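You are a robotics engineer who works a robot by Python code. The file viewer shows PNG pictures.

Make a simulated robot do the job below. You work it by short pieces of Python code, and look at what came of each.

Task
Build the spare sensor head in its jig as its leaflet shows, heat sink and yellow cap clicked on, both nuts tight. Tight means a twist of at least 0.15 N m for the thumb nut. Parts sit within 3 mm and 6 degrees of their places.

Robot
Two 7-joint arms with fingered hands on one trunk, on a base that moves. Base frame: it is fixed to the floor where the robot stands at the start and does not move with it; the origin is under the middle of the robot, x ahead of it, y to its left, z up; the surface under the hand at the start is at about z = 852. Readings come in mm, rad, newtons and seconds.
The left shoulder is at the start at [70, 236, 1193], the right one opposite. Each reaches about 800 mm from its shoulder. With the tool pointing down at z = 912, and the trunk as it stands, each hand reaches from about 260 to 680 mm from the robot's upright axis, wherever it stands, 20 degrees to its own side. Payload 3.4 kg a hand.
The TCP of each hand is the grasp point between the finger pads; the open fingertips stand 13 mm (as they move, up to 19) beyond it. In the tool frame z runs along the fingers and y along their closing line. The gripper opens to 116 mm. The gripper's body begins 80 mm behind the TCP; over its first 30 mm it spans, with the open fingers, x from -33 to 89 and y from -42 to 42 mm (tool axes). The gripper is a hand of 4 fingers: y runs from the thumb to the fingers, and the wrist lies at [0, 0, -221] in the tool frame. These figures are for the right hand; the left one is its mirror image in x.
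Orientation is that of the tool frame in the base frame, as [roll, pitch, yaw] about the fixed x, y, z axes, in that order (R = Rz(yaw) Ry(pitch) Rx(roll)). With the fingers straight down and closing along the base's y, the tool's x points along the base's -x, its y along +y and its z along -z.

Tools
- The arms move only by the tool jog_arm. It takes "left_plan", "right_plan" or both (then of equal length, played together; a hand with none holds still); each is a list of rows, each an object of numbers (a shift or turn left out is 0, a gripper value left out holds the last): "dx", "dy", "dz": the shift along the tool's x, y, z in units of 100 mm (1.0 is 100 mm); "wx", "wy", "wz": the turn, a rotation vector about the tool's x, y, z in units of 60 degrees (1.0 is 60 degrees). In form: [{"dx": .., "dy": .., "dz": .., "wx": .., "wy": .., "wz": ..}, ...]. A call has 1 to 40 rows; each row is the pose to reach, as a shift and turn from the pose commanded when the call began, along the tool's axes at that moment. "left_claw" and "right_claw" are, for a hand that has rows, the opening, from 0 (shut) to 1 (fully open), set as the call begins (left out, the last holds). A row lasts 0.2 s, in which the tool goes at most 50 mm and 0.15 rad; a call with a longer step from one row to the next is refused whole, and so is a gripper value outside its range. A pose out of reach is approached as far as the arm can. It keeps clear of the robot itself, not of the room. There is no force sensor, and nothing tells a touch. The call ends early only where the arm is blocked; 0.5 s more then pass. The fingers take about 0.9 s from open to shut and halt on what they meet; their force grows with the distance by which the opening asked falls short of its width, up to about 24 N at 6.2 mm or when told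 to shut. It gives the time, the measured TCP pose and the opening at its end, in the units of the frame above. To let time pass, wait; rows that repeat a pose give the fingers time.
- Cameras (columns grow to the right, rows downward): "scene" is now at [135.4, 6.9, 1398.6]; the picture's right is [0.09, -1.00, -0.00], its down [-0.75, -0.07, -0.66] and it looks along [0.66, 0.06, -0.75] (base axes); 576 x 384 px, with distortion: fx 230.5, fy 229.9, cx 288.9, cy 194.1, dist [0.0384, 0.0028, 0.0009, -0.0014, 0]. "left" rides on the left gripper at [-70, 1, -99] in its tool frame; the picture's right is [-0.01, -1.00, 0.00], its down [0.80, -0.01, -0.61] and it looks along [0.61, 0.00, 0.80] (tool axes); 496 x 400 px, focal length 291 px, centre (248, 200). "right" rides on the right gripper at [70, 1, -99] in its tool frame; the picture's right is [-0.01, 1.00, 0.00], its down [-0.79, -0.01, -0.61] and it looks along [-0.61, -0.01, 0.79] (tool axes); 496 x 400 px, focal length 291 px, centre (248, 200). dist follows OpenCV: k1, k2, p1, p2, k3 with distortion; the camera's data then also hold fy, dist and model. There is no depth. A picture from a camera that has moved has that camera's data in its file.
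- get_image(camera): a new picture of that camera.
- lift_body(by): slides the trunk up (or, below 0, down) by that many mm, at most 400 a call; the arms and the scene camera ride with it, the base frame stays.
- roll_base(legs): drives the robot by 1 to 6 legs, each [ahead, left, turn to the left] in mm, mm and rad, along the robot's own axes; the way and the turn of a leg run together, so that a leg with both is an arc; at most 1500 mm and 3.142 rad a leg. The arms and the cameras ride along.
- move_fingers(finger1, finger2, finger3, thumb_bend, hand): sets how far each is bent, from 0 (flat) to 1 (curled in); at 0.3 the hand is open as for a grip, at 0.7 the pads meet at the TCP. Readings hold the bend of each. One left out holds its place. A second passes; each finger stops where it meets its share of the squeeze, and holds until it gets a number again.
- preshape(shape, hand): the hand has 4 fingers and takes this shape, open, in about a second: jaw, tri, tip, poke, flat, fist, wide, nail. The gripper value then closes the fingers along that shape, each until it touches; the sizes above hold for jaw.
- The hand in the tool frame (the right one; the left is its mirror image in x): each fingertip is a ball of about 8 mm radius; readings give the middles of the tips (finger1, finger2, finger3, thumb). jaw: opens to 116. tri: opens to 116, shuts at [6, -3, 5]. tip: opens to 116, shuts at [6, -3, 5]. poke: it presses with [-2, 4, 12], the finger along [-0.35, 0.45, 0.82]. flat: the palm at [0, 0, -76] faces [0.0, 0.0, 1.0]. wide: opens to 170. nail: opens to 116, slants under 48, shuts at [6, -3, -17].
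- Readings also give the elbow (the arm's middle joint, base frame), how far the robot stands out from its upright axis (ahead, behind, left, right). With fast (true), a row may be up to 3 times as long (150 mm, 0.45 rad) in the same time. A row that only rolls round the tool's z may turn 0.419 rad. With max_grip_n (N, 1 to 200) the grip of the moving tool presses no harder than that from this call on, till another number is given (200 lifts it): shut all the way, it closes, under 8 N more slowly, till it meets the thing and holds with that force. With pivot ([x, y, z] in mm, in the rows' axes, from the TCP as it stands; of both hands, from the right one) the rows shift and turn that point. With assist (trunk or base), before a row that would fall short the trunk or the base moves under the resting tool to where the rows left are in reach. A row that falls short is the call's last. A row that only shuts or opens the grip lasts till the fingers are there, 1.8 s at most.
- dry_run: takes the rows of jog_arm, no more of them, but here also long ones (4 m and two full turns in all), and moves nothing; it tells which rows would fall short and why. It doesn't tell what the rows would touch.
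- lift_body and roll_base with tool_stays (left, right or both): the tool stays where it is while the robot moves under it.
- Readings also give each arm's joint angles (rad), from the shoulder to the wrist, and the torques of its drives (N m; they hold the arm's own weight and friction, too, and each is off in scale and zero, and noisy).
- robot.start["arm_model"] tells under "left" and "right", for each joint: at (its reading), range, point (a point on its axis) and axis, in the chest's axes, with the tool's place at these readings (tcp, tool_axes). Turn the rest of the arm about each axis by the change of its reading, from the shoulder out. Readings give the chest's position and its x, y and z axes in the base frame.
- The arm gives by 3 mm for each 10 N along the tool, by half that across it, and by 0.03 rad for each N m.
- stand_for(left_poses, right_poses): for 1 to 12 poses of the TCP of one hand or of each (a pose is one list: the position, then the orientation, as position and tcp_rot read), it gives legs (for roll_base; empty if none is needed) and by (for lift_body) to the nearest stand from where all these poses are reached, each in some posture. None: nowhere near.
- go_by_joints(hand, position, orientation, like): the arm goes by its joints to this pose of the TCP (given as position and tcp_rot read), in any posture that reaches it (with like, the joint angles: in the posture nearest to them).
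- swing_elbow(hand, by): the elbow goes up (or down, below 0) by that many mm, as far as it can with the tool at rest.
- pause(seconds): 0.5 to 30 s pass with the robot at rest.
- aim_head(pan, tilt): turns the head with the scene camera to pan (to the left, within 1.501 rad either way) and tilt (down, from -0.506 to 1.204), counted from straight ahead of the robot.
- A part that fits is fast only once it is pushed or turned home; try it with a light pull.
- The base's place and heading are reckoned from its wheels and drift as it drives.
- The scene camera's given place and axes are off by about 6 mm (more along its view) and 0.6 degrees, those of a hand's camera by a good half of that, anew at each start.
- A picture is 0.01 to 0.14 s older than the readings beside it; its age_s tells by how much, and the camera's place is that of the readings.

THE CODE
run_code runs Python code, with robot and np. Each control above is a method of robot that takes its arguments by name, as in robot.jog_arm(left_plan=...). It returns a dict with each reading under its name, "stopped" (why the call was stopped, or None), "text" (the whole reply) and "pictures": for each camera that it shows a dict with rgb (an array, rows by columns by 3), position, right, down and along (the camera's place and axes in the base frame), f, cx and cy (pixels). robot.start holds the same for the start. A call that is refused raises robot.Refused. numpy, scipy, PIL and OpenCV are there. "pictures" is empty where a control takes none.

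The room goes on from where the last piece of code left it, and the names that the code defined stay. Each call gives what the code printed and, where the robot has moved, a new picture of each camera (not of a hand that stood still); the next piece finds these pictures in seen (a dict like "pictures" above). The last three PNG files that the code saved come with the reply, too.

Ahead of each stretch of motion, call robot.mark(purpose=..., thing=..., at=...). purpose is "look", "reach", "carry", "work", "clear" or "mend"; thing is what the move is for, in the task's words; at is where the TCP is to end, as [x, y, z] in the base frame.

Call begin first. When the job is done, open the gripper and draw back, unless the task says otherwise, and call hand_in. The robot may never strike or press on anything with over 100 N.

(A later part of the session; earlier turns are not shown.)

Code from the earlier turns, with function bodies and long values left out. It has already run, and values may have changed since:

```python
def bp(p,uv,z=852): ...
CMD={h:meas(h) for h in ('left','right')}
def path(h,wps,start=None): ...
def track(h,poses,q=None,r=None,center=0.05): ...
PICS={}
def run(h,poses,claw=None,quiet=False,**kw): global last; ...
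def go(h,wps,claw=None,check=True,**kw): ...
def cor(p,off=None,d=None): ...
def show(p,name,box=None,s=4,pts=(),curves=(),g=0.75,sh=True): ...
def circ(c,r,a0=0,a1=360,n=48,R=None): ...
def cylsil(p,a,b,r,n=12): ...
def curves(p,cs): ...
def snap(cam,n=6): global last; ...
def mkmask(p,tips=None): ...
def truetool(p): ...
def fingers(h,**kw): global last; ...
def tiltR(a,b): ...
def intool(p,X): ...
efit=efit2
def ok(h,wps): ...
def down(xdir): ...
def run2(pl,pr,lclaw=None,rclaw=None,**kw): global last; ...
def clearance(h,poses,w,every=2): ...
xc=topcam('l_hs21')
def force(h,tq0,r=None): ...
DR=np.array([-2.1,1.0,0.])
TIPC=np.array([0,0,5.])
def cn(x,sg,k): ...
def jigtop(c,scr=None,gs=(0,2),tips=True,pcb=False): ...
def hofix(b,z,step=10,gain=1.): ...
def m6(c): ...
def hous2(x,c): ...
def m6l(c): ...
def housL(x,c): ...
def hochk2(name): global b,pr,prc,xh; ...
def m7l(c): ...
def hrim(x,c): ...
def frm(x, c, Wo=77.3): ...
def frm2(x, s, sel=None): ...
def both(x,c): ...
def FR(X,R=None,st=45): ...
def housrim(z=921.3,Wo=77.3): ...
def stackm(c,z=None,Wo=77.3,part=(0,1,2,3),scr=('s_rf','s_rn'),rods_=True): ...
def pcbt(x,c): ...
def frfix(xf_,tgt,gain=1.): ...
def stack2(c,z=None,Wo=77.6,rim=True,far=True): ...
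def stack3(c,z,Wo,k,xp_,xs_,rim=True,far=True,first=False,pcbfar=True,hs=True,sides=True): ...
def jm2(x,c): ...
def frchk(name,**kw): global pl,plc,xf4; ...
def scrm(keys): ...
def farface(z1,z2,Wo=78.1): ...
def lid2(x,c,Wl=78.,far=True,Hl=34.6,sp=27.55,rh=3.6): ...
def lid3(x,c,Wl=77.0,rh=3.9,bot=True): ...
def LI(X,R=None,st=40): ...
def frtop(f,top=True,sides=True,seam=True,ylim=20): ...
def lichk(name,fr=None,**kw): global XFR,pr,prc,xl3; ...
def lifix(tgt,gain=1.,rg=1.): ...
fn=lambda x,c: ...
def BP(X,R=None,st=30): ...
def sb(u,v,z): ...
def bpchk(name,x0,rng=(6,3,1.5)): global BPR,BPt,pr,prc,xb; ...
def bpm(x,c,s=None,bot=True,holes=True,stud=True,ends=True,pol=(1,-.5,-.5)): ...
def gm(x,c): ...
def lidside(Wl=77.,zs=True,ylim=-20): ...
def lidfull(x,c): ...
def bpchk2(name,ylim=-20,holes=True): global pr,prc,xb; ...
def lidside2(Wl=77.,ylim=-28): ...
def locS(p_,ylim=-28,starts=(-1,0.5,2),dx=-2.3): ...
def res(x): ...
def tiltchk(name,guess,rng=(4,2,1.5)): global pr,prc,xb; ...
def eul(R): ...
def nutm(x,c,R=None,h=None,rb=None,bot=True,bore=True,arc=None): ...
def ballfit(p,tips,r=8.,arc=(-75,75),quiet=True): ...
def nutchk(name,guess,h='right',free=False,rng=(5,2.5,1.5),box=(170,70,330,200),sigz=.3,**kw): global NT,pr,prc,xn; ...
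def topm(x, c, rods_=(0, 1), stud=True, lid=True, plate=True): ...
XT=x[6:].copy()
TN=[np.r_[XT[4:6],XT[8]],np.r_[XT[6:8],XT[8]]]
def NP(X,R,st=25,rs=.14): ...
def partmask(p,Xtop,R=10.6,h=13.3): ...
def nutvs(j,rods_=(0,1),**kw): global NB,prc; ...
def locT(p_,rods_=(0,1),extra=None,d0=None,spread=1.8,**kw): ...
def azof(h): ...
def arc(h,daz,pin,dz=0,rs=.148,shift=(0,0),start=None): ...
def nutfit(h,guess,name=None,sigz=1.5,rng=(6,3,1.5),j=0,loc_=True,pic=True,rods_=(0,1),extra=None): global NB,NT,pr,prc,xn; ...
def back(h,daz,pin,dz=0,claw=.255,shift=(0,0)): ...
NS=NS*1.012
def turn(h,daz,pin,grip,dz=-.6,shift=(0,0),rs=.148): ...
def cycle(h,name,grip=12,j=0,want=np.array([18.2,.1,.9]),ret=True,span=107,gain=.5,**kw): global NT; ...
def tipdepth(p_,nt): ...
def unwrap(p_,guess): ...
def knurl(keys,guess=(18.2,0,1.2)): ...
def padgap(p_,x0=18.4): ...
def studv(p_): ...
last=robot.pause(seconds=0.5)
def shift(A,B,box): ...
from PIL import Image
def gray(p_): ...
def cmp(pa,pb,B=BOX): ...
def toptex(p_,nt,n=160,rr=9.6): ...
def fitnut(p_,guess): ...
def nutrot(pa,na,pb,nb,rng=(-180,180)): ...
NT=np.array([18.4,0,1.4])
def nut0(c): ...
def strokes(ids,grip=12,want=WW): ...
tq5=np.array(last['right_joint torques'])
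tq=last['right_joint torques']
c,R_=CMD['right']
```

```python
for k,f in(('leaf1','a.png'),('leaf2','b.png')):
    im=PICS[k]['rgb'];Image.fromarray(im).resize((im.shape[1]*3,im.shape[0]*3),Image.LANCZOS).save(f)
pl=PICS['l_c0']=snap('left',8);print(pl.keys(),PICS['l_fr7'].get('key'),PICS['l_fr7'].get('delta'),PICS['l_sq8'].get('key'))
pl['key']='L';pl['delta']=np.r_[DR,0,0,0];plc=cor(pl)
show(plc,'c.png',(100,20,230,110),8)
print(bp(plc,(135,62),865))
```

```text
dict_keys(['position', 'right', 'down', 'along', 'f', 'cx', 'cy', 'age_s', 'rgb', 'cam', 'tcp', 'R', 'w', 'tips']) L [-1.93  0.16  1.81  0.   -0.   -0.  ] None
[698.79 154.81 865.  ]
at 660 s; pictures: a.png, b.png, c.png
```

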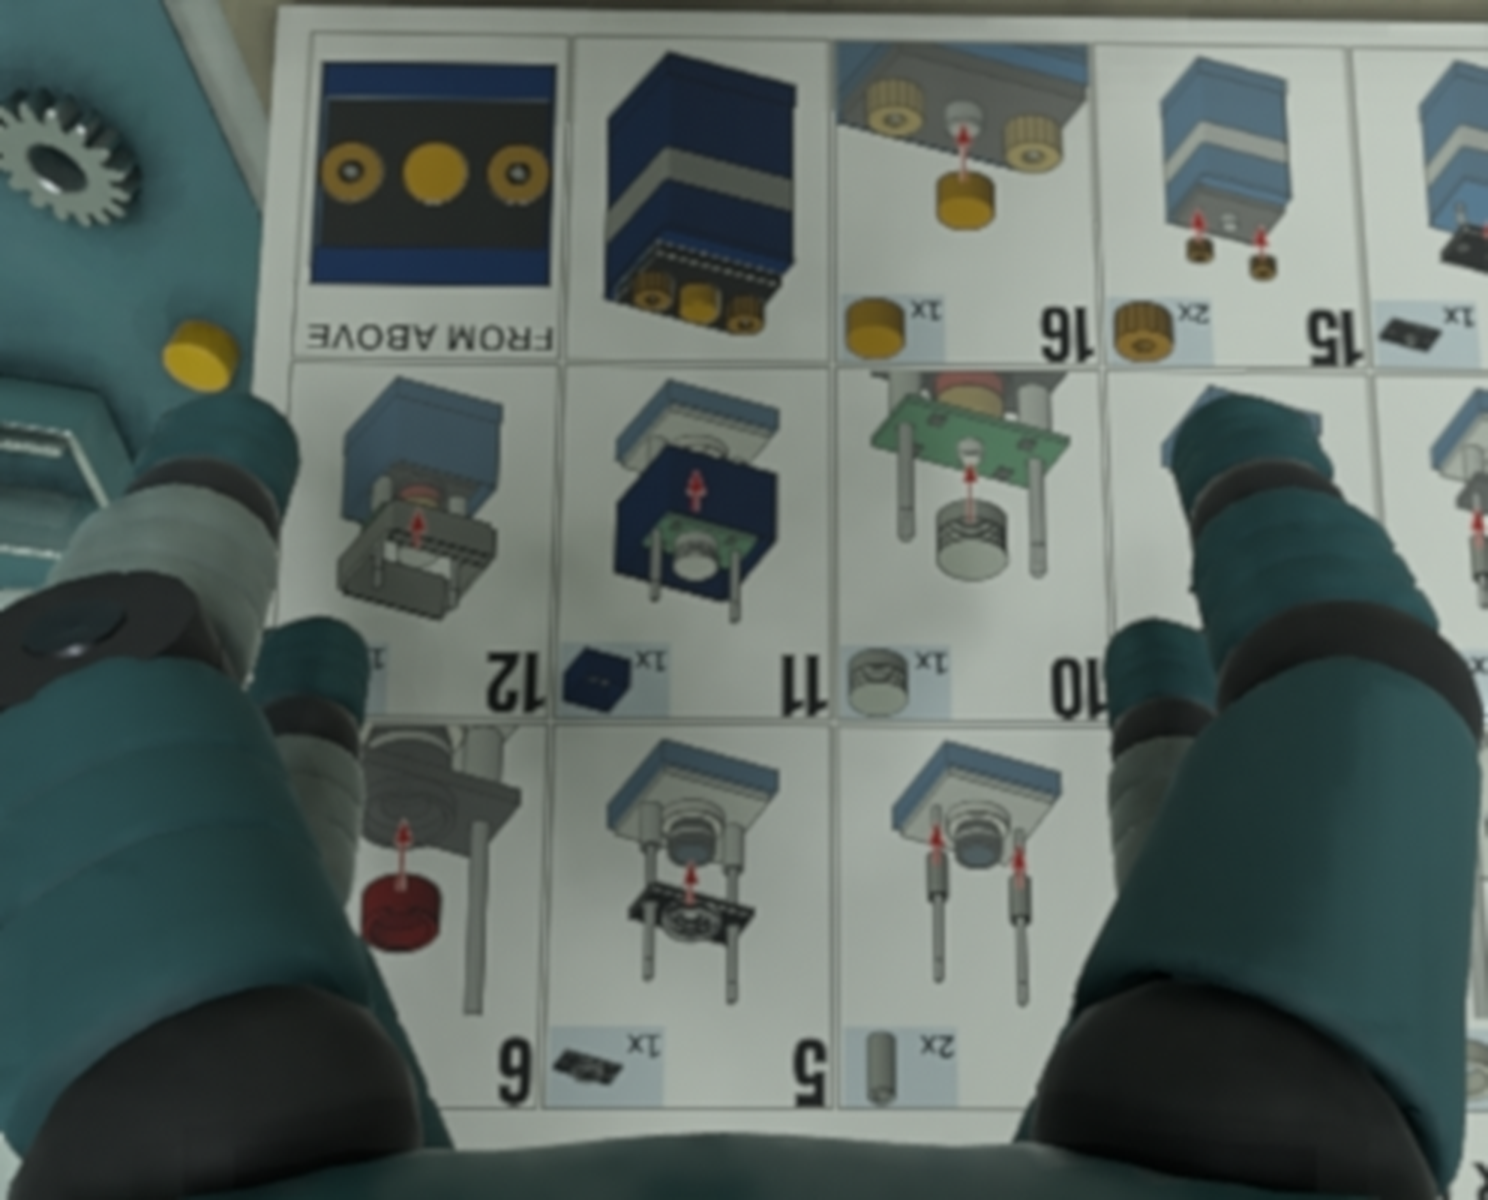

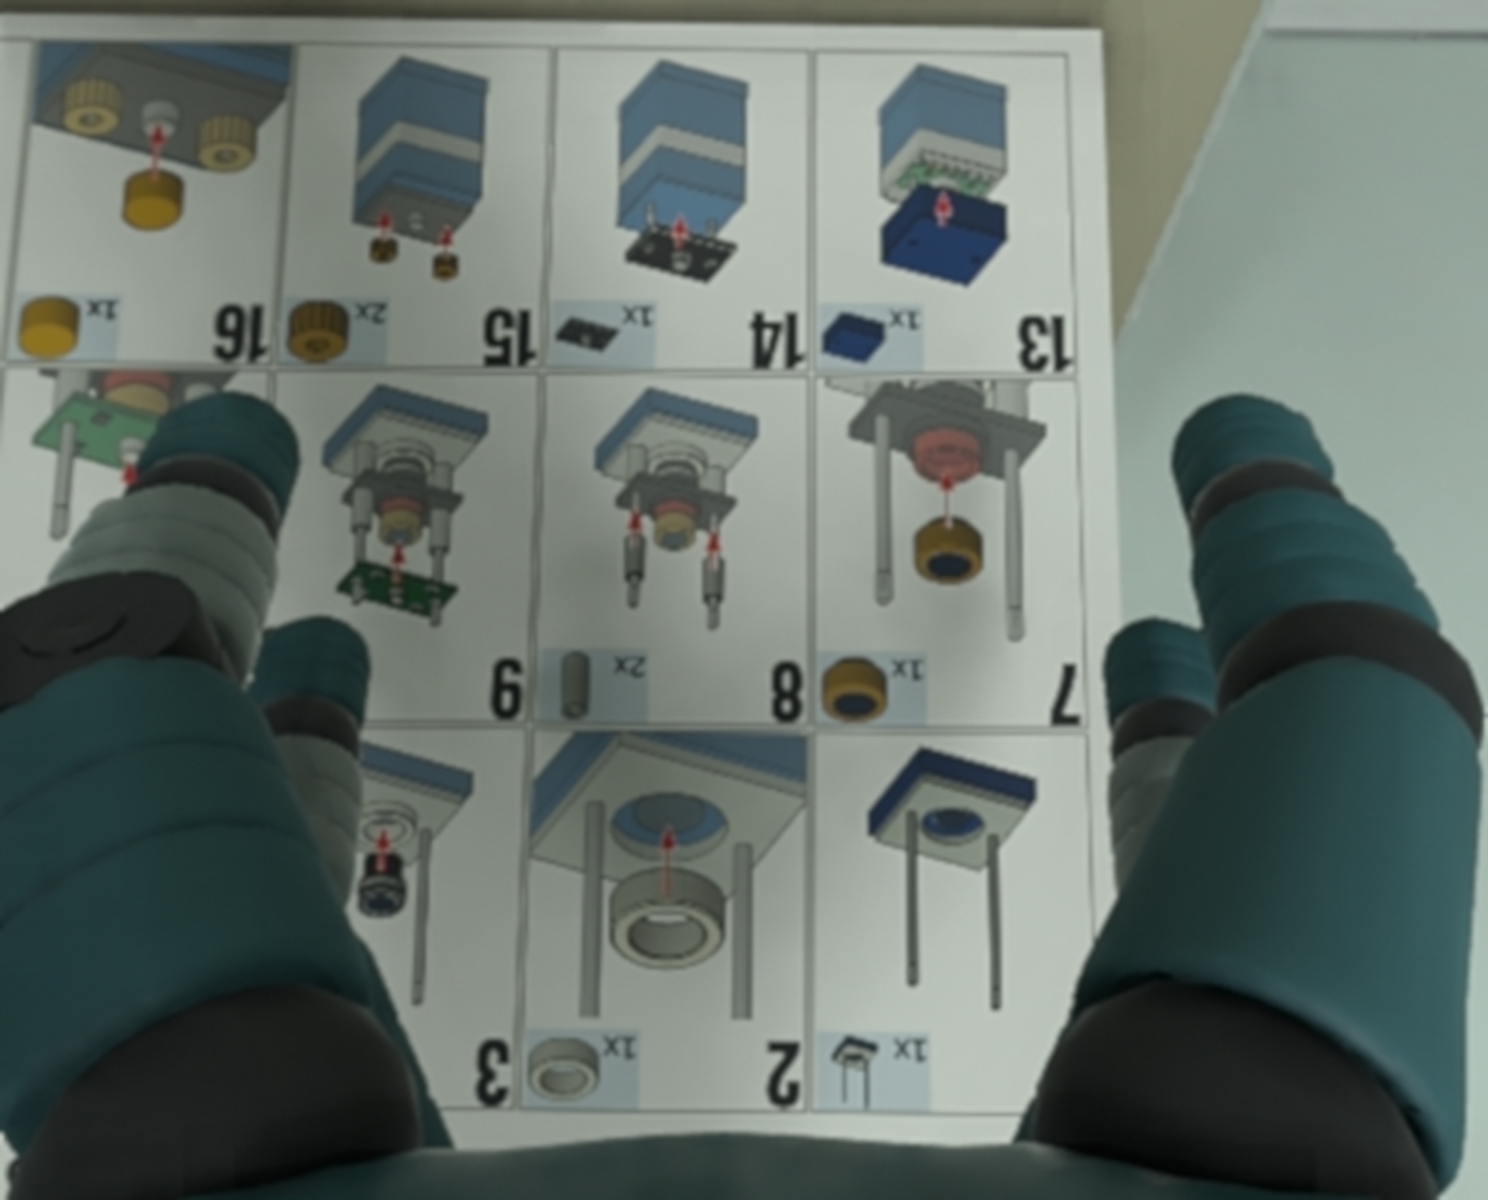

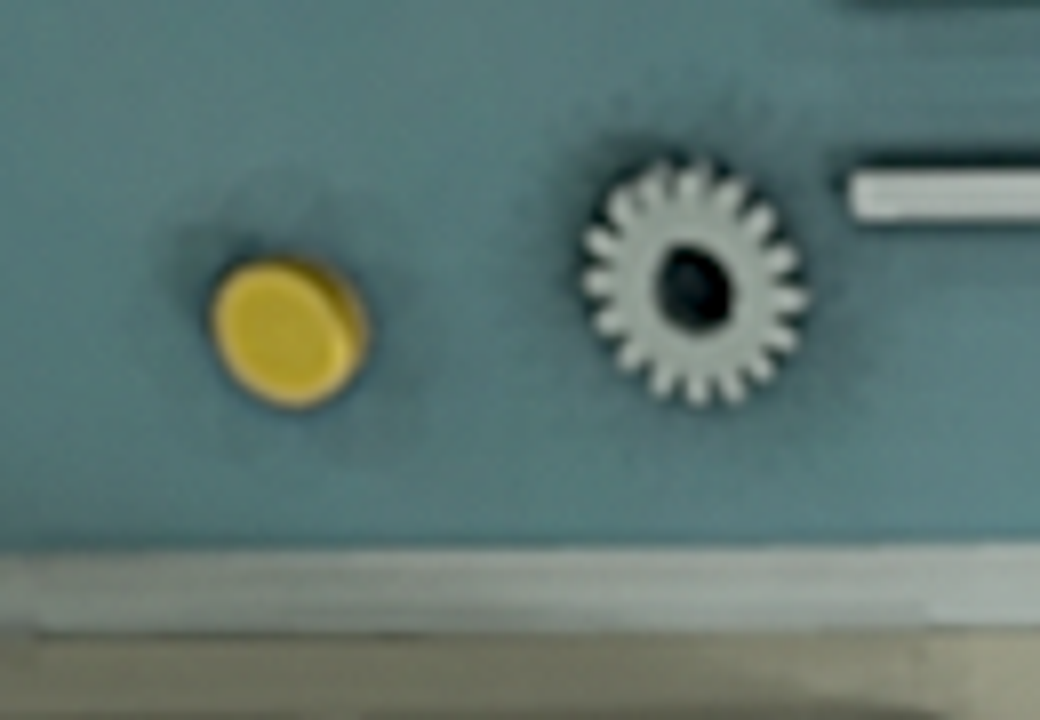

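```python
def dl(az): return down(az+180)     # left hand, camera toward az
print(azof('left'),np.abs(dl(-88)-CMD['left'][1]).max())
CP=np.array([699.,155,865.3]);RC=dl(-58);PC=np.array([19,0,1.])
def LP(X,R,st=45,rs=.14,pin=None): return (np.array(X,float)-DR-R@(PC if pin is None else pin)-[1,0,1],R,st,rs)
wl=[LP([620,125,1060],dl(-75)),LP([690,148,935],RC),LP(CP+[0,0,30],RC,25)]
print(ok('left',wl+[LP(CP,RC)]),len(path('left',wl)));clearance('left',path('left',wl+[LP(CP,RC)]),40,1)
print(track('left',path('left',wl+[LP(CP,RC)])))
wr=[(np.array([470,-170,1050.]),down(-40),45,.14),(np.array([520,-245,1060.]),down(-65),40,.14)]
print(ok('right',wr),len(path('right',wr)),track('right',path('right',wr)))
```

```text
-88.38350757845826 0.007399698847835531
OK 10
[ 567.5   123.91 1157.88] elbow [ 436.  397. 1353.] hand-leaf 154.0 forearm-leaf 278.0 minz 1143.0
[ 587.01  117.82 1125.25] elbow [ 447.  388. 1342.] hand-leaf 129.0 forearm-leaf 246.0 minz 1110.0
[ 606.51  111.74 1092.62] elbow [ 458.  377. 1330.] hand-leaf 109.0 forearm-leaf 214.0 minz 1078.0
[ 626.02  105.65 1060.  ] elbow [ 468.  364. 1316.] hand-leaf 93.0 forearm-leaf 183.0 minz 1045.0
[ 644.81  111.96 1028.75] elbow [ 472.  357. 1304.] hand-leaf 72.0 forearm-leaf 151.0 minz 1014.0
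[663.59 118.27 997.5 ] elbow [ 476.  347. 1291.] hand-leaf 60.0 forearm-leaf 118.0 minz 982.0
[682.38 124.58 966.25] elbow [ 481.  335. 1277.] hand-leaf 58.0 forearm-leaf 88.0 minz 951.0
[701.17 130.89 935.  ] elbow [ 486.  319. 1262.] hand-leaf 53.0 forearm-leaf 61.0 minz 920.0
[705.67 134.39 915.15] elbow [ 486.  311. 1253.] hand-leaf 49.0 forearm-leaf 49.0 minz 900.0
[710.17 137.89 895.3 ] elbow [ 487.  302. 1244.] hand-leaf 41.0 forearm-leaf 39.0 minz 880.0
[710.17 137.89 865.3 ] elbow [ 486.  288. 1229.] hand-leaf 38.0 forearm-leaf 32.0 minz 850.0
(array([ 1.02,  0.52, -1.58,  1.13,  1.23, -1.12,  1.25]), np.float64(4.960989364450994e-13))
OK 8 (array([ 1.37,  1.11, -1.68,  2.39, -1.84,  1.44,  0.87]), np.float64(9.475535104269466e-13))
at 660 s; pictures: scene
```

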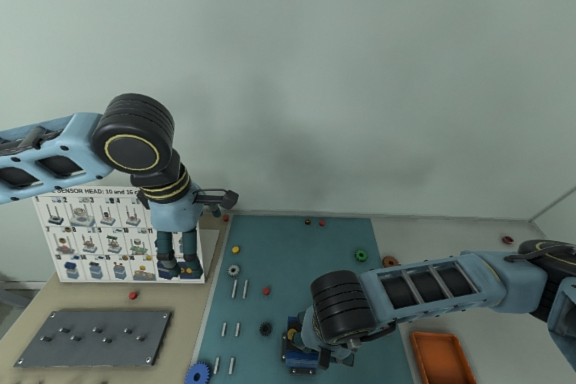

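```python
RC=dl(-52)
wl=[LP([620,125,1060],dl(-72)),LP([690,148,935],RC),LP(CP+[0,0,30],RC,25)]
robot.mark(purpose='reach',thing='yellow cap',at=[float(v) for v in LP(CP,RC)[0]])
run2(path('left',wl),path('right',wr),lclaw=0.30,rclaw=0.8,max_grip_n=8)
print(last['left_joint angles'],last['left_elbow'],last['left_fingertips'])
pl=PICS['l_c1']=snap('left',8);pl['key']='L';mkmask(pl);pl['delta']=np.r_[DR+[0,0,2.],0,0,0];plc=cor(pl)
pr=PICS['r_c1']=snap('right',8);pr['key']='R';mkmask(pr);pr['delta']=np.r_[DR+[0,0,2.],0,0,0];prc=cor(pr)
show(plc,'a.png',(170,110,330,250),6,curves=curves(plc,[circ(CP,11),circ(CP-[0,0,12.7],11)]))
```

```text
t=663.1 left pos [712.2 139.6 896.7] d_cmd [0.4  0.57 1.4 ] rot err(deg) [-0.01 -0.27  0.11] w=33.6 stopped=None
t=663.1 right pos [ 521.6 -245.7 1058.7] d_cmd [ 1.6 -0.7 -1.3] rot err(deg) [ 0.34 -0.32  0.26] w=92.1 stopped=None
[1.07, 0.592, -1.576, 1.258, 1.239, -1.173, 1.401] [480.9, 303.0, 1240.9] [[-19.1, 24.4, 5.5], [19.7, 27.9, 4.8], [18.5, -24.5, 5.5], [-18.8, -26.0, 5.0]]
at 663 s; pictures: scene, right, left, a.png
```

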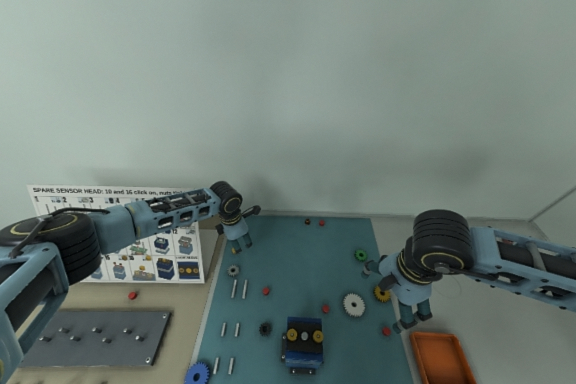

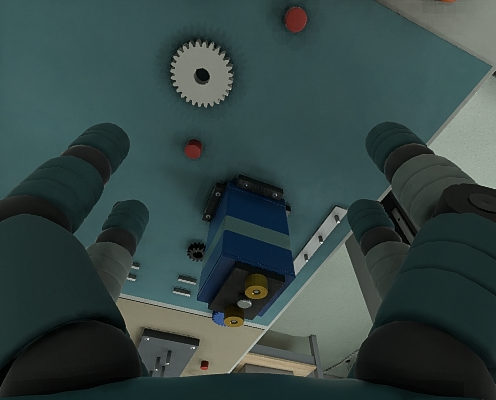

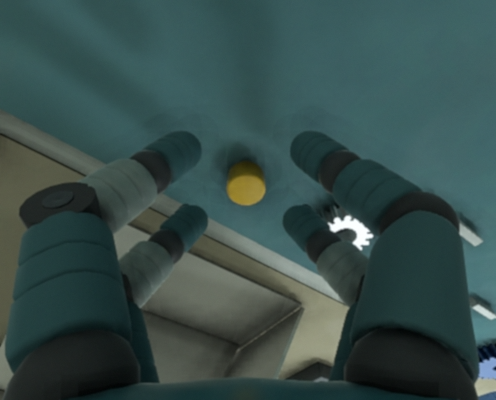

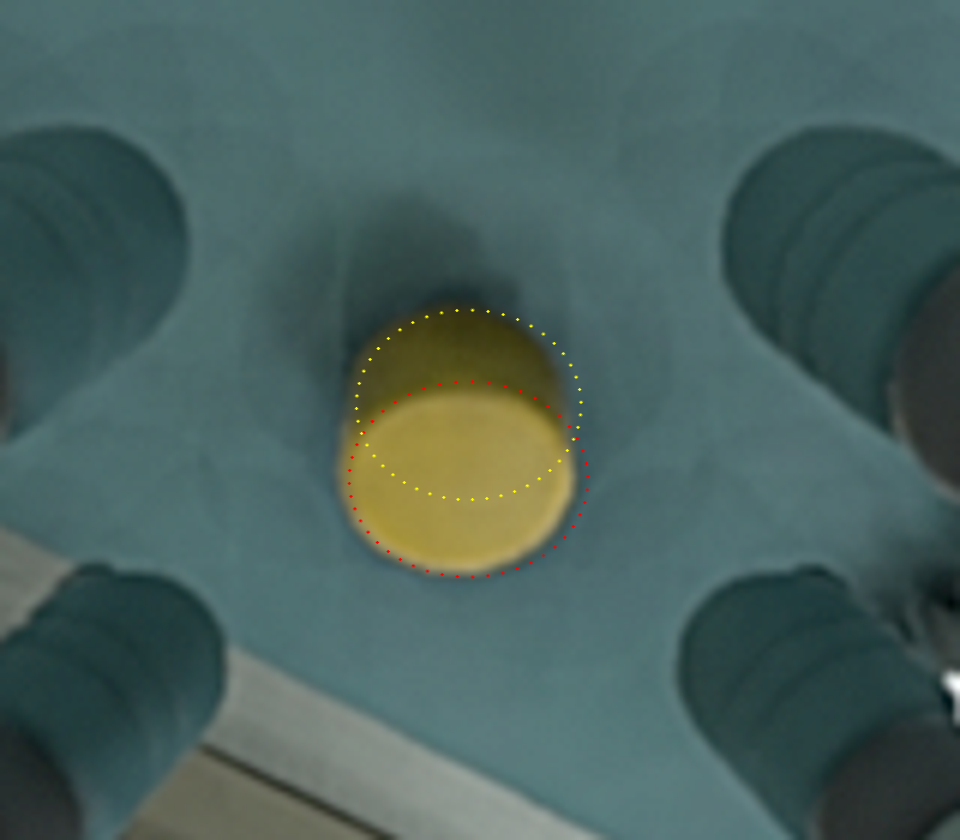

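```python
print(TIPC)
def capm(x,c,R=None,h=None,sides=True,near=True):
    R=CS[0] if R is None else R;h=CS[1] if h is None else h
    R_=tiltR(x[3],x[4]) if len(x)>3 else np.eye(3);c0=np.array(x[:3]);n=R_[:,2]
    v=R_.T@(c['position']-c0);a=np.degrees(np.arctan2(v[1],v[0]));Y=(1,.6,-1.6)
    o=[(circ(c0-.3*n,R-.3,a+120,a+240,14,R_),Y),(circ(c0-h*n,R,a-50,a+50,10,R_),Y)]
    if near: o+=[(circ(c0-.3*n,R-.3,a-50,a+50,10,R_),(1,1,0))]
    if sides: o+=[(k,Y) for k in cylsil(c,c0-(h-2)*n,c0-2*n,R,4)]
    return o
CS=np.array([11,13.5])
x=efit(lambda x,c:capm([x[0],x[1],852.6+x[3]],c,x[2],x[3]),[699.8,155.9,11,13.5],[pl],(3,2,1.5),thr=2)
CS=x[2:].copy();Xc=np.array([x[0],x[1],852.6+x[3]]);ct=intool(pl,Xc);print(CS,Xc,ct)
print(ballfit(pl,[[19,25,5],[19,-25,5],[-19,25,5],[-19,-25,5]]))
print('right, for comparison',ballfit(PICS['r_m3'],[[19,24,5],[19,-24,5],[-19,24,5],[-19,-24,5]]))
show(plc,'a.png',(170,110,330,250),6,curves=curves(plc,capm(Xc,plc)))
```

```text
[0. 0. 5.]
fit [700.36 155.07  10.34  14.46] n 42 of 42 med px 0.14 inl 0.93
[10.34 14.46] [700.36 155.07 867.06] [18.89 -0.21 30.99]
[array([18.16, 25.83,  5.14]), array([ 18.27, -25.77,   5.12]), array([-18.96,  25.36,   5.18]), array([-19.04, -25.9 ,   5.16])]
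right, for comparison [array([18.19, 24.01,  5.03]), array([ 18.92, -24.32,   5.11]), array([-19.09,  23.51,   4.99]), array([-19.04, -23.78,   5.02])]
at 663 s; pictures: a.png
```

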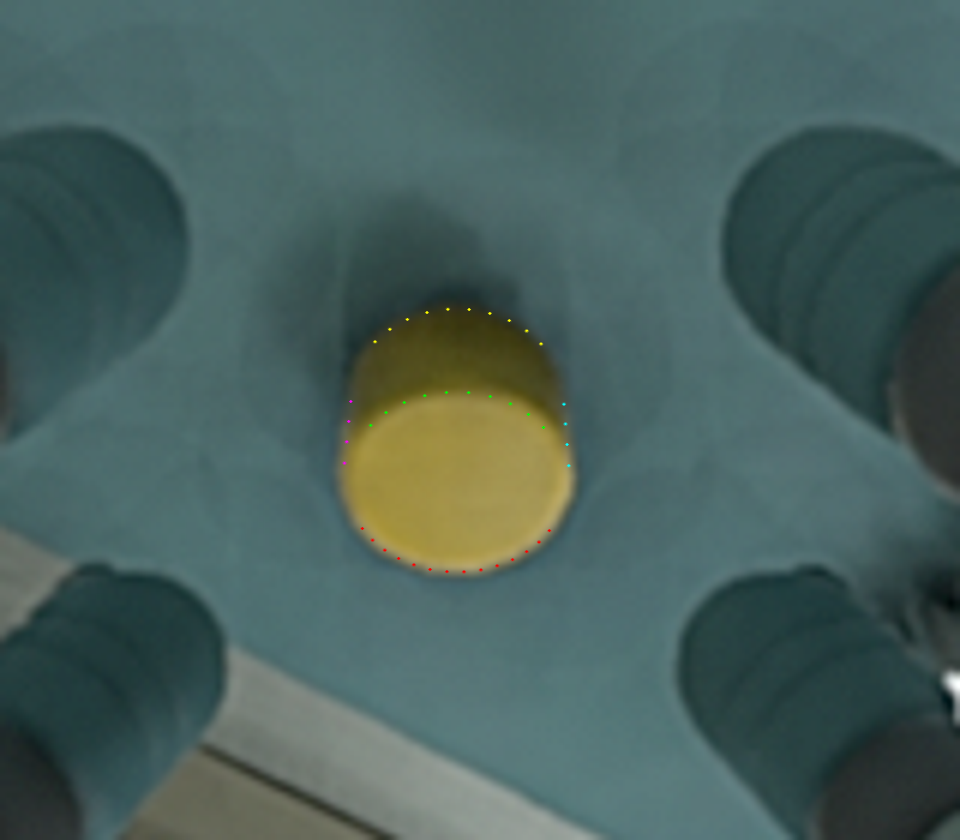

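```python
def capchk(name,guess,free=False,sigz=1.5,rng=(4,2,1.5),box=(180,140,320,270),**kw):
    global pl,plc,xc,CT
    pl=PICS['l_'+name]=snap('left',8);pl['key']='L';mkmask(pl);pl['delta']=np.r_[DR+[0,0,2.],0,0,0];plc=cor(pl);t,Rt=truetool(pl)
    xc=efit(lambda x,c:capm(x,c,**kw),[*(t+Rt@np.array(guess,float)),0,0],[pl],rng,sig=[3,3,sigz]+([5,5] if free else [.1,.1]),thr=2)
    CT=intool(pl,xc[:3]);print('cap top in tool',CT,'tilt',xc[3:],'world',xc[:3])
    show(plc,'a.png',box,6,curves=curves(plc,capm(xc,plc,**kw)))
c,R_=CMD['left'];t,Rt=truetool(pl)
d_=Rt@(ct-[18.5,0,3.0])
go('left',[(c+[d_[0],d_[1],-12],R_,12),(c+d_,R_,8)])
capchk('c2',[18.5,0,3.],sigz=1.2)
```

```text
t=664.4 left pos [714.1 137.6 869.5] d_cmd [ 2.6  -1.64  2.19] rot err(deg) [-0.05 -0.3   0.23] w=33.6 stopped=None
fit [699.49 154.65 866.56  -0.01  -0.03] n 42 of 42 med px 0.16 inl 0.88
cap top in tool [19.72  0.89  5.05] tilt [-0.01 -0.03] world [699.49 154.65 866.56]
at 664 s; pictures: scene, left, a.png
```

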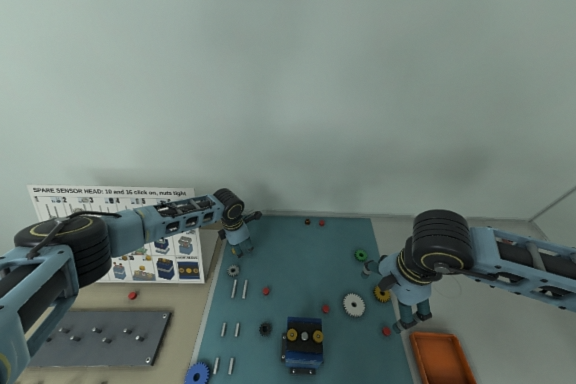

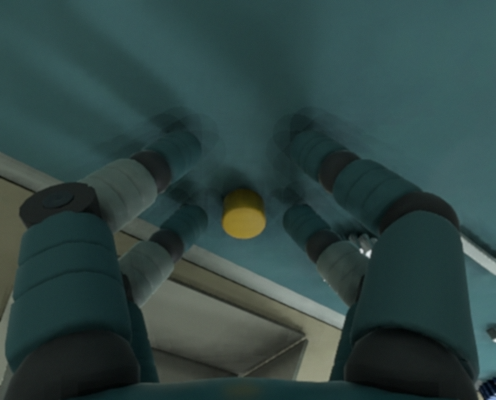

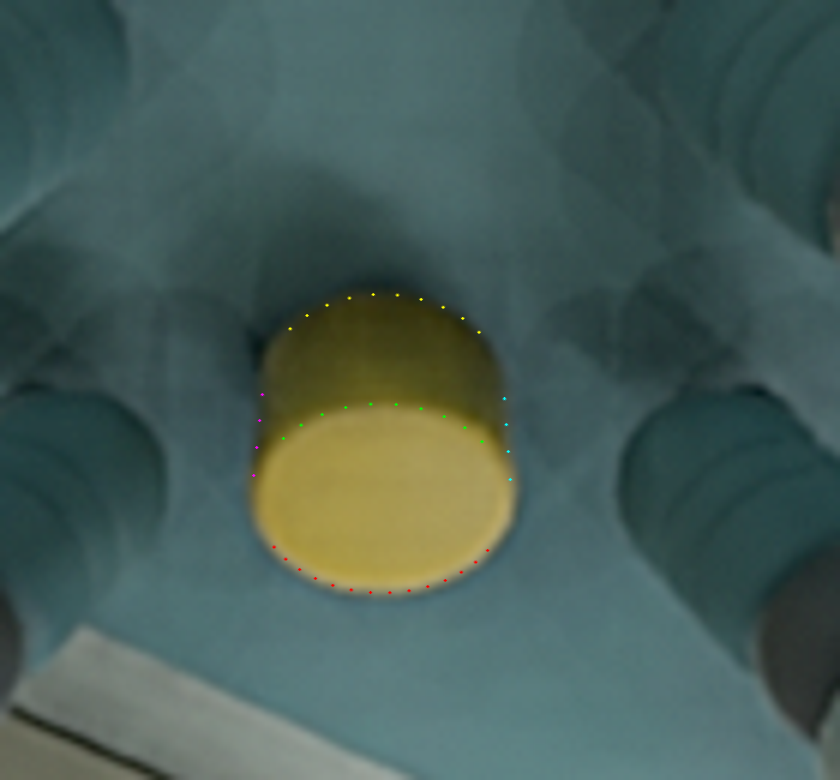

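```python
c,R_=CMD['left'];t,Rt=truetool(pl)
d_=Rt@(np.array([19.4,.9,4.7])-[18.6,0,.7])
go('left',[(c+d_,R_,3.)])
capchk('c3',[18.6,0,.7],sigz=1.)
if abs(CT[0]-18.6)<1.3 and abs(CT[1])<1.3 and CT[2]<2.2:
    fingers('left',finger2=.7,finger3=.7)
    capchk('c4',CT,sigz=.7,free=True,sides=False)
```

```text
t=665.1 left pos [712.1 138.9 866. ] d_cmd [ 0.37 -1.52  2.69] rot err(deg) [-0.14 -0.37  0.23] w=33.9 stopped=None
fit [699.25 155.29 866.65   0.01  -0.01] n 42 of 42 med px 0.13 inl 0.93
cap top in tool [18.76  0.05  1.47] tilt [ 0.01 -0.01] world [699.25 155.29 866.65]
t=666.0 left pos [713.8 139.2 866.9] d_cmd [ 2.07 -1.22  3.59] rot err(deg) [ 0.18 -0.41  0.23] w=36.0 stopped=None
[0.58, 0.58, 0.58, 0.58] [[-19.1, 24.4, 5.5], [18.5, 25.8, 6.8], [18.9, -24.5, 6.4], [-18.8, -26.0, 5.0]]
fit [700.48 153.47 866.09   0.91  -0.82] n 34 of 34 med px 0.11 inl 0.94
cap top in tool [18.56 -0.39  2.13] tilt [ 0.91 -0.82] world [700.48 153.47 866.09]
at 666 s; pictures: scene, a.png
```

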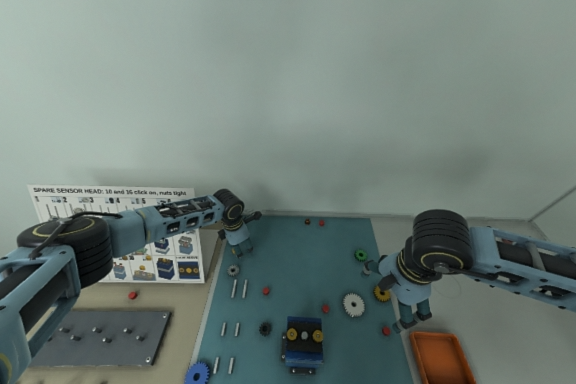

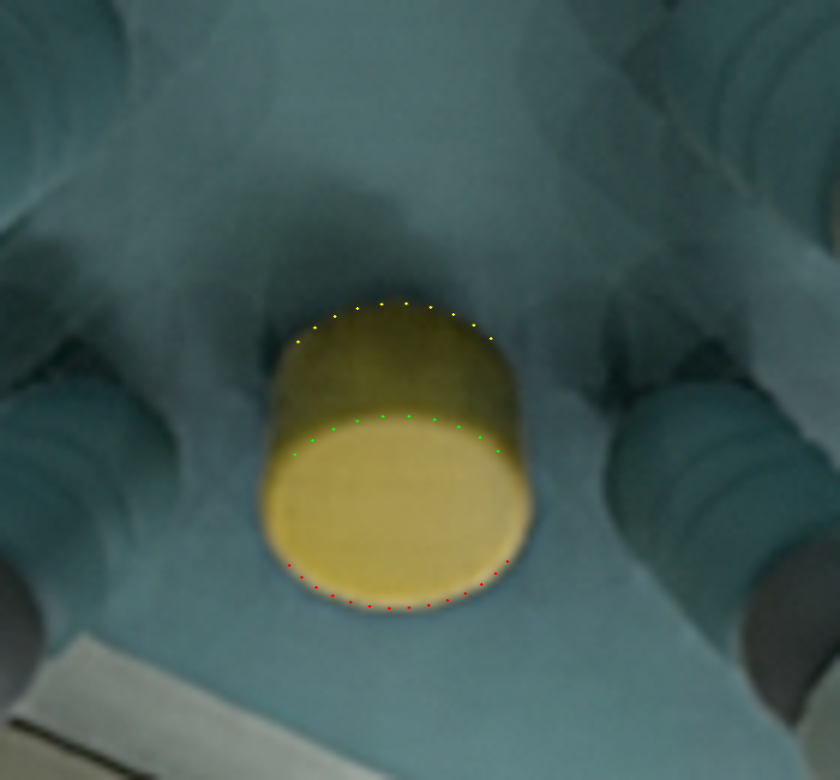

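```python
o=[]
for k,p_ in PICS.items():
    if k.startswith('l_') and 'tips' in p_:
        T_=p_['tips']
        if abs(T_[0][1]-T_[3][1])-abs(T_[1][1]-T_[2][1])>4 and abs(T_[1][1]-T_[2][1])<62: o.append((k,round(float(T_[1][1]-T_[2][1])/2,1),round(float(T_[1][2]+T_[2][2])/2,1)))
print(o)
print(ballfit(pl,[[19,25,6.6],[19,-25,6.6]]))
```

```text
[('l_ring4', 25.1, 8.0), ('l_ring5', 25.1, 8.0), ('l_ring6', 24.8, 8.0), ('l_ring7', 24.8, 8.0), ('l_ring8', 24.8, 8.0), ('l_bar3', 19.6, 6.6), ('l_bar4', 19.6, 7.5), ('l_bar5', 19.6, 7.5), ('l_bar6', 19.6, 7.5), ('l_bar7', 19.6, 7.5), ('l_sp2', 11.8, 6.1), ('l_sp3', 11.4, 6.5), ('l_sp4', 10.9, 6.4), ('l_sp5', 11.4, 6.2), ('l_sp6', 10.8, 6.3), ('l_sp8', 11.7, 5.8), ('l_sp9', 11.5, 5.5), ('l_sp10', 11.5, 5.5), ('l_sp11', 11.5, 5.5), ('l_sp12', 10.8, 5.8), ('l_dp7', 22.1, 8.6), ('l_dp8', 22.6, 8.4), ('l_dp9', 21.9, 9.3), ('l_dp10', 21.9, 9.3), ('l_dp11', 22.2, 9.1), ('l_dp12', 22.2, 9.1), ('l_rr4', 18.6, 7.5), ('l_rr5', 18.6, 7.5), ('l_rr6', 18.6, 7.5), ('l_rr7', 18.6, 7.5), ('l_rr8', 18.6, 7.5), ('l_sq2', 11.4, 6.8), ('l_sq3', 11.4, 6.8), ('l_sq4', 11.4, 6.8), ('l_sq5', 11.4, 6.8), ('l_sq6', 11.4, 6.8), ('l_sq8', 11.8, 6.3), ('l_sq9', 11.1, 5.7), ('l_sq10', 11.1, 5.7), ('l_sq11', 11.1, 5.7), ('l_sq12', 11.1, 5.7), ('l_hs2', 18.6, 7.3), ('l_hs3', 7.8, 3.7), ('l_hs4', 16.5, -3.8), ('l_hs7', 20.0, 4.6), ('l_hs8', 19.4, 5.8), ('l_hs9', 18.4, 4.9), ('l_hs12', 19.3, 4.8), ('l_hs16', 18.9, 5.2), ('l_hs19', 19.1, 4.8), ('l_hs20', 19.1, 4.8), ('l_hs21', 19.1, 4.8), ('l_hs22', 15.1, 4.3), ('l_hs23', 19.2, 4.8), ('l_hs25', 19.2, 5.5), ('l_hs26', 19.2, 5.5), ('l_hs27', 16.6, 7.4), ('l_hs28', 11.8, 4.9), ('l_hs29', 7.8, 4.4), ('l_hs30', 8.0, 3.1), ('l_hs32', 19.0, 6.2), ('l_hs33', 19.0, 6.2)]
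[array([18.05, 24.83,  6.7 ]), array([ 18.75, -24.83,   6.66])]
at 666 s; pictures: none, as the robot has not moved
```

```python
c,R_=CMD['left']
go('left',[(c+[0,0,2.7],R_,3.)],check=False)
capchk('c5',[18.6,0,4.2],sigz=.7)
if abs(CT[0]-18.6)<1.3 and abs(CT[1])<1.3 and CT[2]<4.9:
    fingers('left',finger2=.7,finger3=.7)
    capchk('c6',CT,sigz=.7,free=True,sides=False)
```

```text
t=666.7 left pos [712.9 139.5 866.8] d_cmd [ 1.17 -0.92  0.79] rot err(deg) [-0.06 -0.38  0.11] w=36.0 stopped=None
fit [700.2  154.86 866.09   0.02  -0.01] n 42 of 42 med px 0.12 inl 0.95
cap top in tool [18.62 -0.78  2.54] tilt [ 0.02 -0.01] world [700.2  154.86 866.09]
t=667.9 left pos [712.4 139.2 868. ] d_cmd [ 0.67 -1.22  1.99] rot err(deg) [-0.06 -0.38  0.11] w=36.0 stopped=None
[0.58, 0.62, 0.62, 0.58] [[-19.1, 24.4, 5.5], [18.9, 19.0, 7.4], [18.9, -18.6, 6.2], [-18.8, -26.0, 5.0]]
fit [698.97 154.63 866.85   0.57  -1.23] n 34 of 34 med px 0.12 inl 1.0
cap top in tool [17.99 -0.56  2.81] tilt [ 0.57 -1.23] world [698.97 154.63 866.85]
at 668 s; pictures: scene, a.png
```

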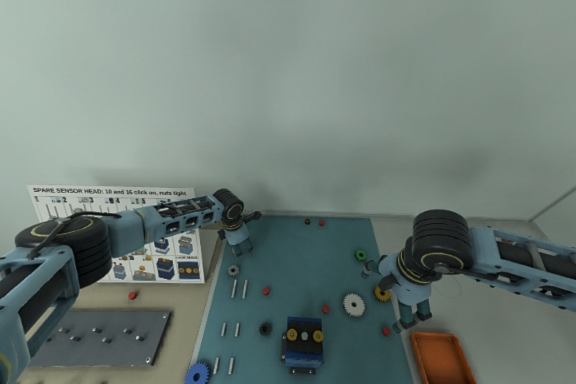

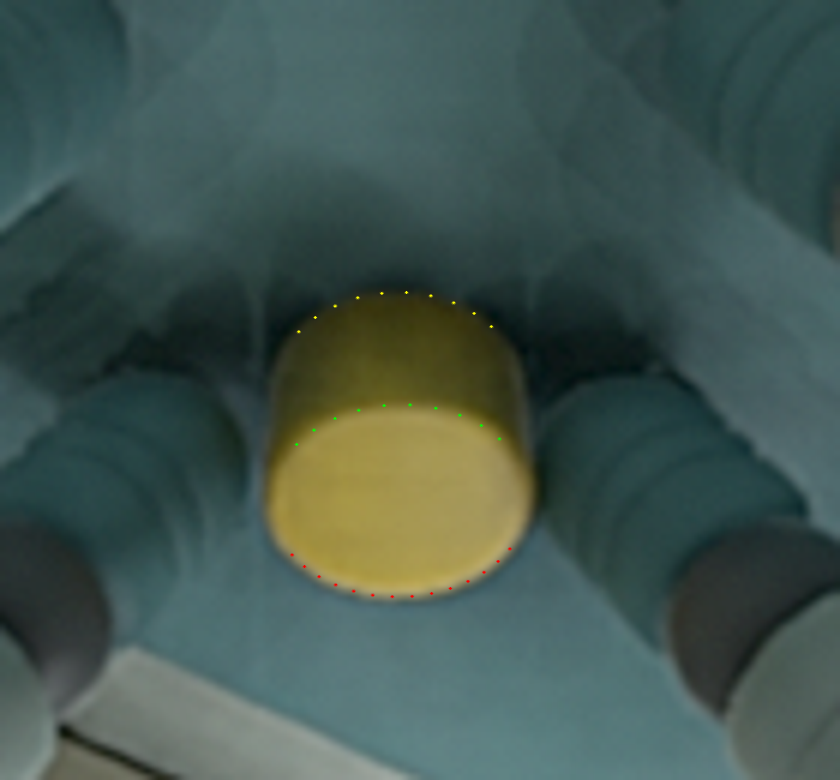

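```python
c,R_=CMD['left']
go('left',[(c+[0,0,1.2],R_,3.)],check=False)
fingers('left',finger2=.7,finger3=.7)
capchk('c7',[18.3,0,3.6],sigz=.7,free=True,sides=False)
```

```text
t=668.2 left pos [712.2 139.  868. ] d_cmd [ 0.47 -1.42  0.79] rot err(deg) [-0.06 -0.38  0.11] w=36.0 stopped=None
t=669.1 left pos [712.3 139.1 867.6] d_cmd [ 0.57 -1.32  0.39] rot err(deg) [-0.06 -0.38  0.11] w=36.0 stopped=None
[0.58, 0.63, 0.64, 0.58] [[-19.1, 24.4, 5.5], [19.6, 18.3, 7.1], [19.6, -16.2, 6.5], [-18.8, -26.0, 5.0]]
fit [699.28 155.06 866.93  -0.93   0.21] n 34 of 34 med px 0.12 inl 1.0
cap top in tool [18.38  0.54  3.07] tilt [-0.93  0.21] world [699.28 155.06 866.93]
at 669 s; pictures: scene, a.png
```

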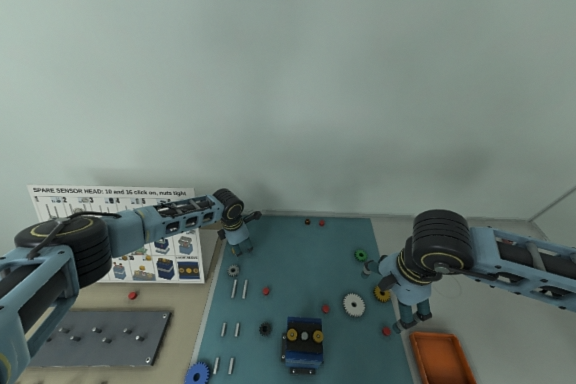

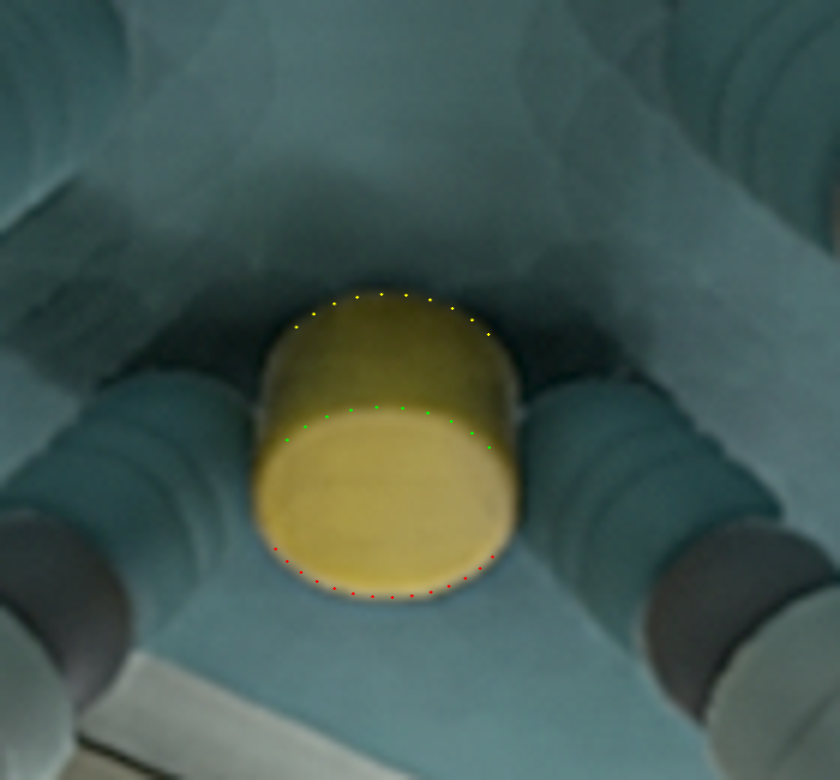

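```python
robot.mark(purpose='carry',thing='yellow cap',at=[445,-97,1008])
c,R_=CMD['left']
go('left',[(c+[0,0,8],R_,4),(c+[-5,-6,26],R_,9)])
capchk('c8',CT,sigz=.7,free=True,sides=False);print(last['left_fingertips'])
```

```text
t=670.6 left pos [707.7 133.6 894.5] d_cmd [ 0.97 -0.82  1.29] rot err(deg) [-0.15 -0.45  0.23] w=36.0 stopped=None
fit [694.64 151.53 891.53  -1.39   1.07] n 34 of 34 med px 0.18 inl 1.0
cap top in tool [19.32  0.5   4.42] tilt [-1.39  1.07] world [694.64 151.53 891.53]
[[-19.1, 24.4, 5.5], [19.6, 18.3, 7.1], [19.6, -16.2, 6.5], [-18.8, -26.0, 5.0]]
at 671 s; pictures: scene, left, a.png
```

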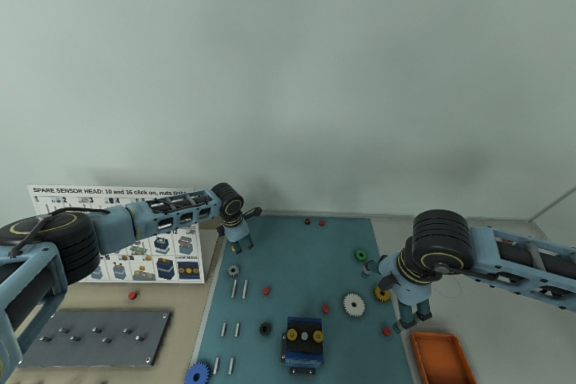

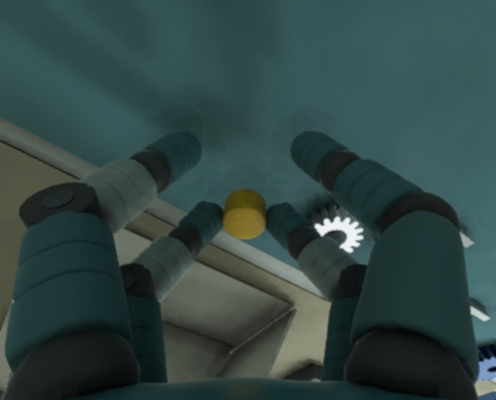

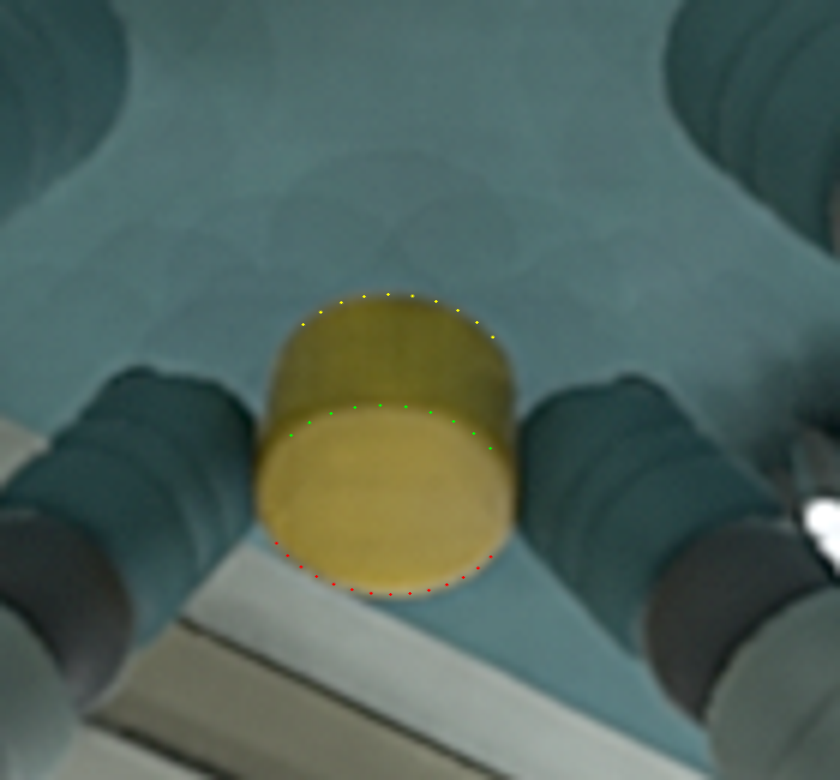

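```python
pc8=pl;CT=np.array([18.6,.5,3.4]);RK=dl(-88.5);ST=np.array([XT[0],XT[1],XT[2]+XT[9]])
def CPp(X,R,st=26,rs=.14): return (np.array(X,float)-DR-R@CT-[1,-1,1],R,st,rs)
wl=[CPp([610,70,902],dl(-62)),CPp([535,0,980],dl(-75)),CPp([490,-45,1030],dl(-84)),CPp([452,-74,1031],RK),CPp([ST[0],ST[1],ST[2]+9+CS[1]],RK,9)]
print(len(path('left',wl)),ok('left',wl+[CPp([ST[0],ST[1],1000],RK,9)]),track('left',path('left',wl)))
go('left',wl[:1])
p_=snap('left',6);BC=dict(cap=(218,183,272,244),padL=(175,195,221,250),padR=(268,195,315,250));cmp(pc8,p_,BC)
```

```text
19 OK (array([ 1.31,  0.16, -1.8 ,  2.07,  1.22, -1.46,  1.99]), np.float64(1.6584174552115552e-12))
t=672.2 left pos [620.3  51.6 907.9] d_cmd [ 0.91 -1.74  3.5 ] rot err(deg) [-0.21 -0.34  0.14] w=36.0 stopped=None
{'cap': [0.41999998688697815, -0.5899999737739563], 'padL': [-0.4699999988079071, 0.6800000071525574], 'padR': [-1.059999942779541, -0.20999999344348907]}
at 672 s; pictures: scene, left
```

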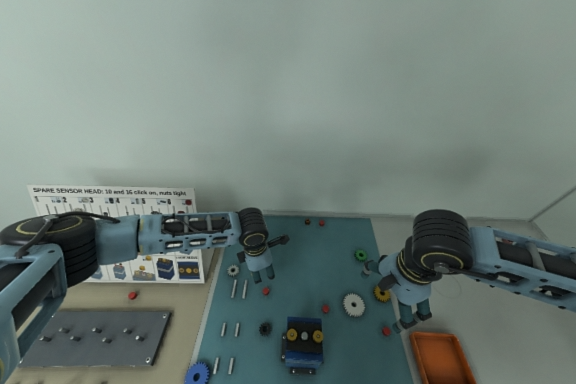

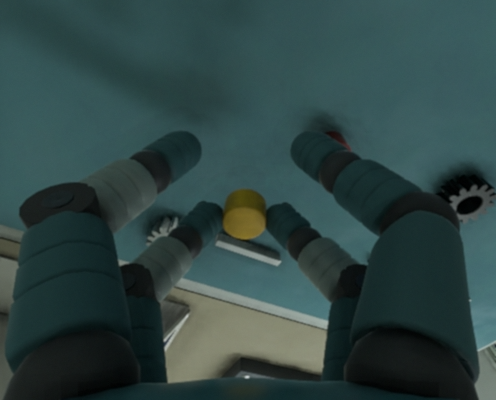

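```python
def capedge(p_):
    a=p_['rgb'].astype(float);y=(a[...,0]-a[...,2])/(a.sum(2)+30);pf=y[180:250,240:251].mean(1);hi=np.median(pf[15:50]);o=[]
    for sl,bg in((slice(0,20),pf[:4].mean()),(slice(50,70),pf[-6:].mean())):
        s=np.clip((pf[sl]-bg)/(hi-bg),0,1).sum();o.append(200-s if sl.start==0 else 230+s)
    g=a[195:220,240:251].sum(2).mean(1);d=np.gradient(g);i=np.argmax(d);w=d[max(i-2,0):i+3];o.append(195+(np.arange(max(i-2,0),i+3)*w).sum()/w.sum())
    return np.round(o,2)
for k in('l_c7','l_c8'): print(k,capedge(PICS[k]))
e1=capedge(p_);print('now',e1)
```

```text
l_c7 [188.93 239.58 207.86]
l_c8 [189.55 238.46 207.78]
now [189.23 240.23 207.34]
at 672 s; pictures: none, as the robot has not moved
```

```python
go('left',wl[1:])
pl=PICS['l_c9']=snap('left',8);pl['key']='L';mkmask(pl);print(capedge(pl))
pr=PICS['r_c9']=snap('right',8);pr['key']='R';mkmask(pr)
pl['delta']=np.r_[DR+[0,0,2.],0,0,0];pr['delta']=np.r_[DR+[0,0,2.],0,0,0]
def nutsm(c,js=(0,1)):
    o=[]
    for j in js:
        c0=np.r_[NN[j],XT[2]+NS[1]];v=c['position']-c0;a=np.degrees(np.arctan2(v[1],v[0]))
        o+=[(circ(c0,NS[0],a+115,a+245,12),(1,.3,-1.3)),(circ(c0-[0,0,NS[1]],NS[0],a-55,a+55,10),(1,.3,-1.3))]
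    return o
NN=[TN[0][:2]+[.55,-.25],TN[1][:2]+[.15,-.1]]
plc=cor(pl);prc=cor(pr)
show(plc,'a.png',(130,40,370,280),4,g=.6,curves=curves(plc,topm(XT,plc,())+nutsm(plc)))
show(prc,'b.png',(180,230,320,370),7,g=.6,curves=curves(prc,topm(XT,prc,())+nutsm(prc)))
```

```text
t=676.5 left pos [ 447.6  -95.6 1020.6] d_cmd [0.91 1.04 0.45] rot err(deg) [-0.06  0.15  0.23] w=36.0 stopped=None
[185.45 245.94 204.29]
at 677 s; pictures: scene, left, a.png, b.png
```

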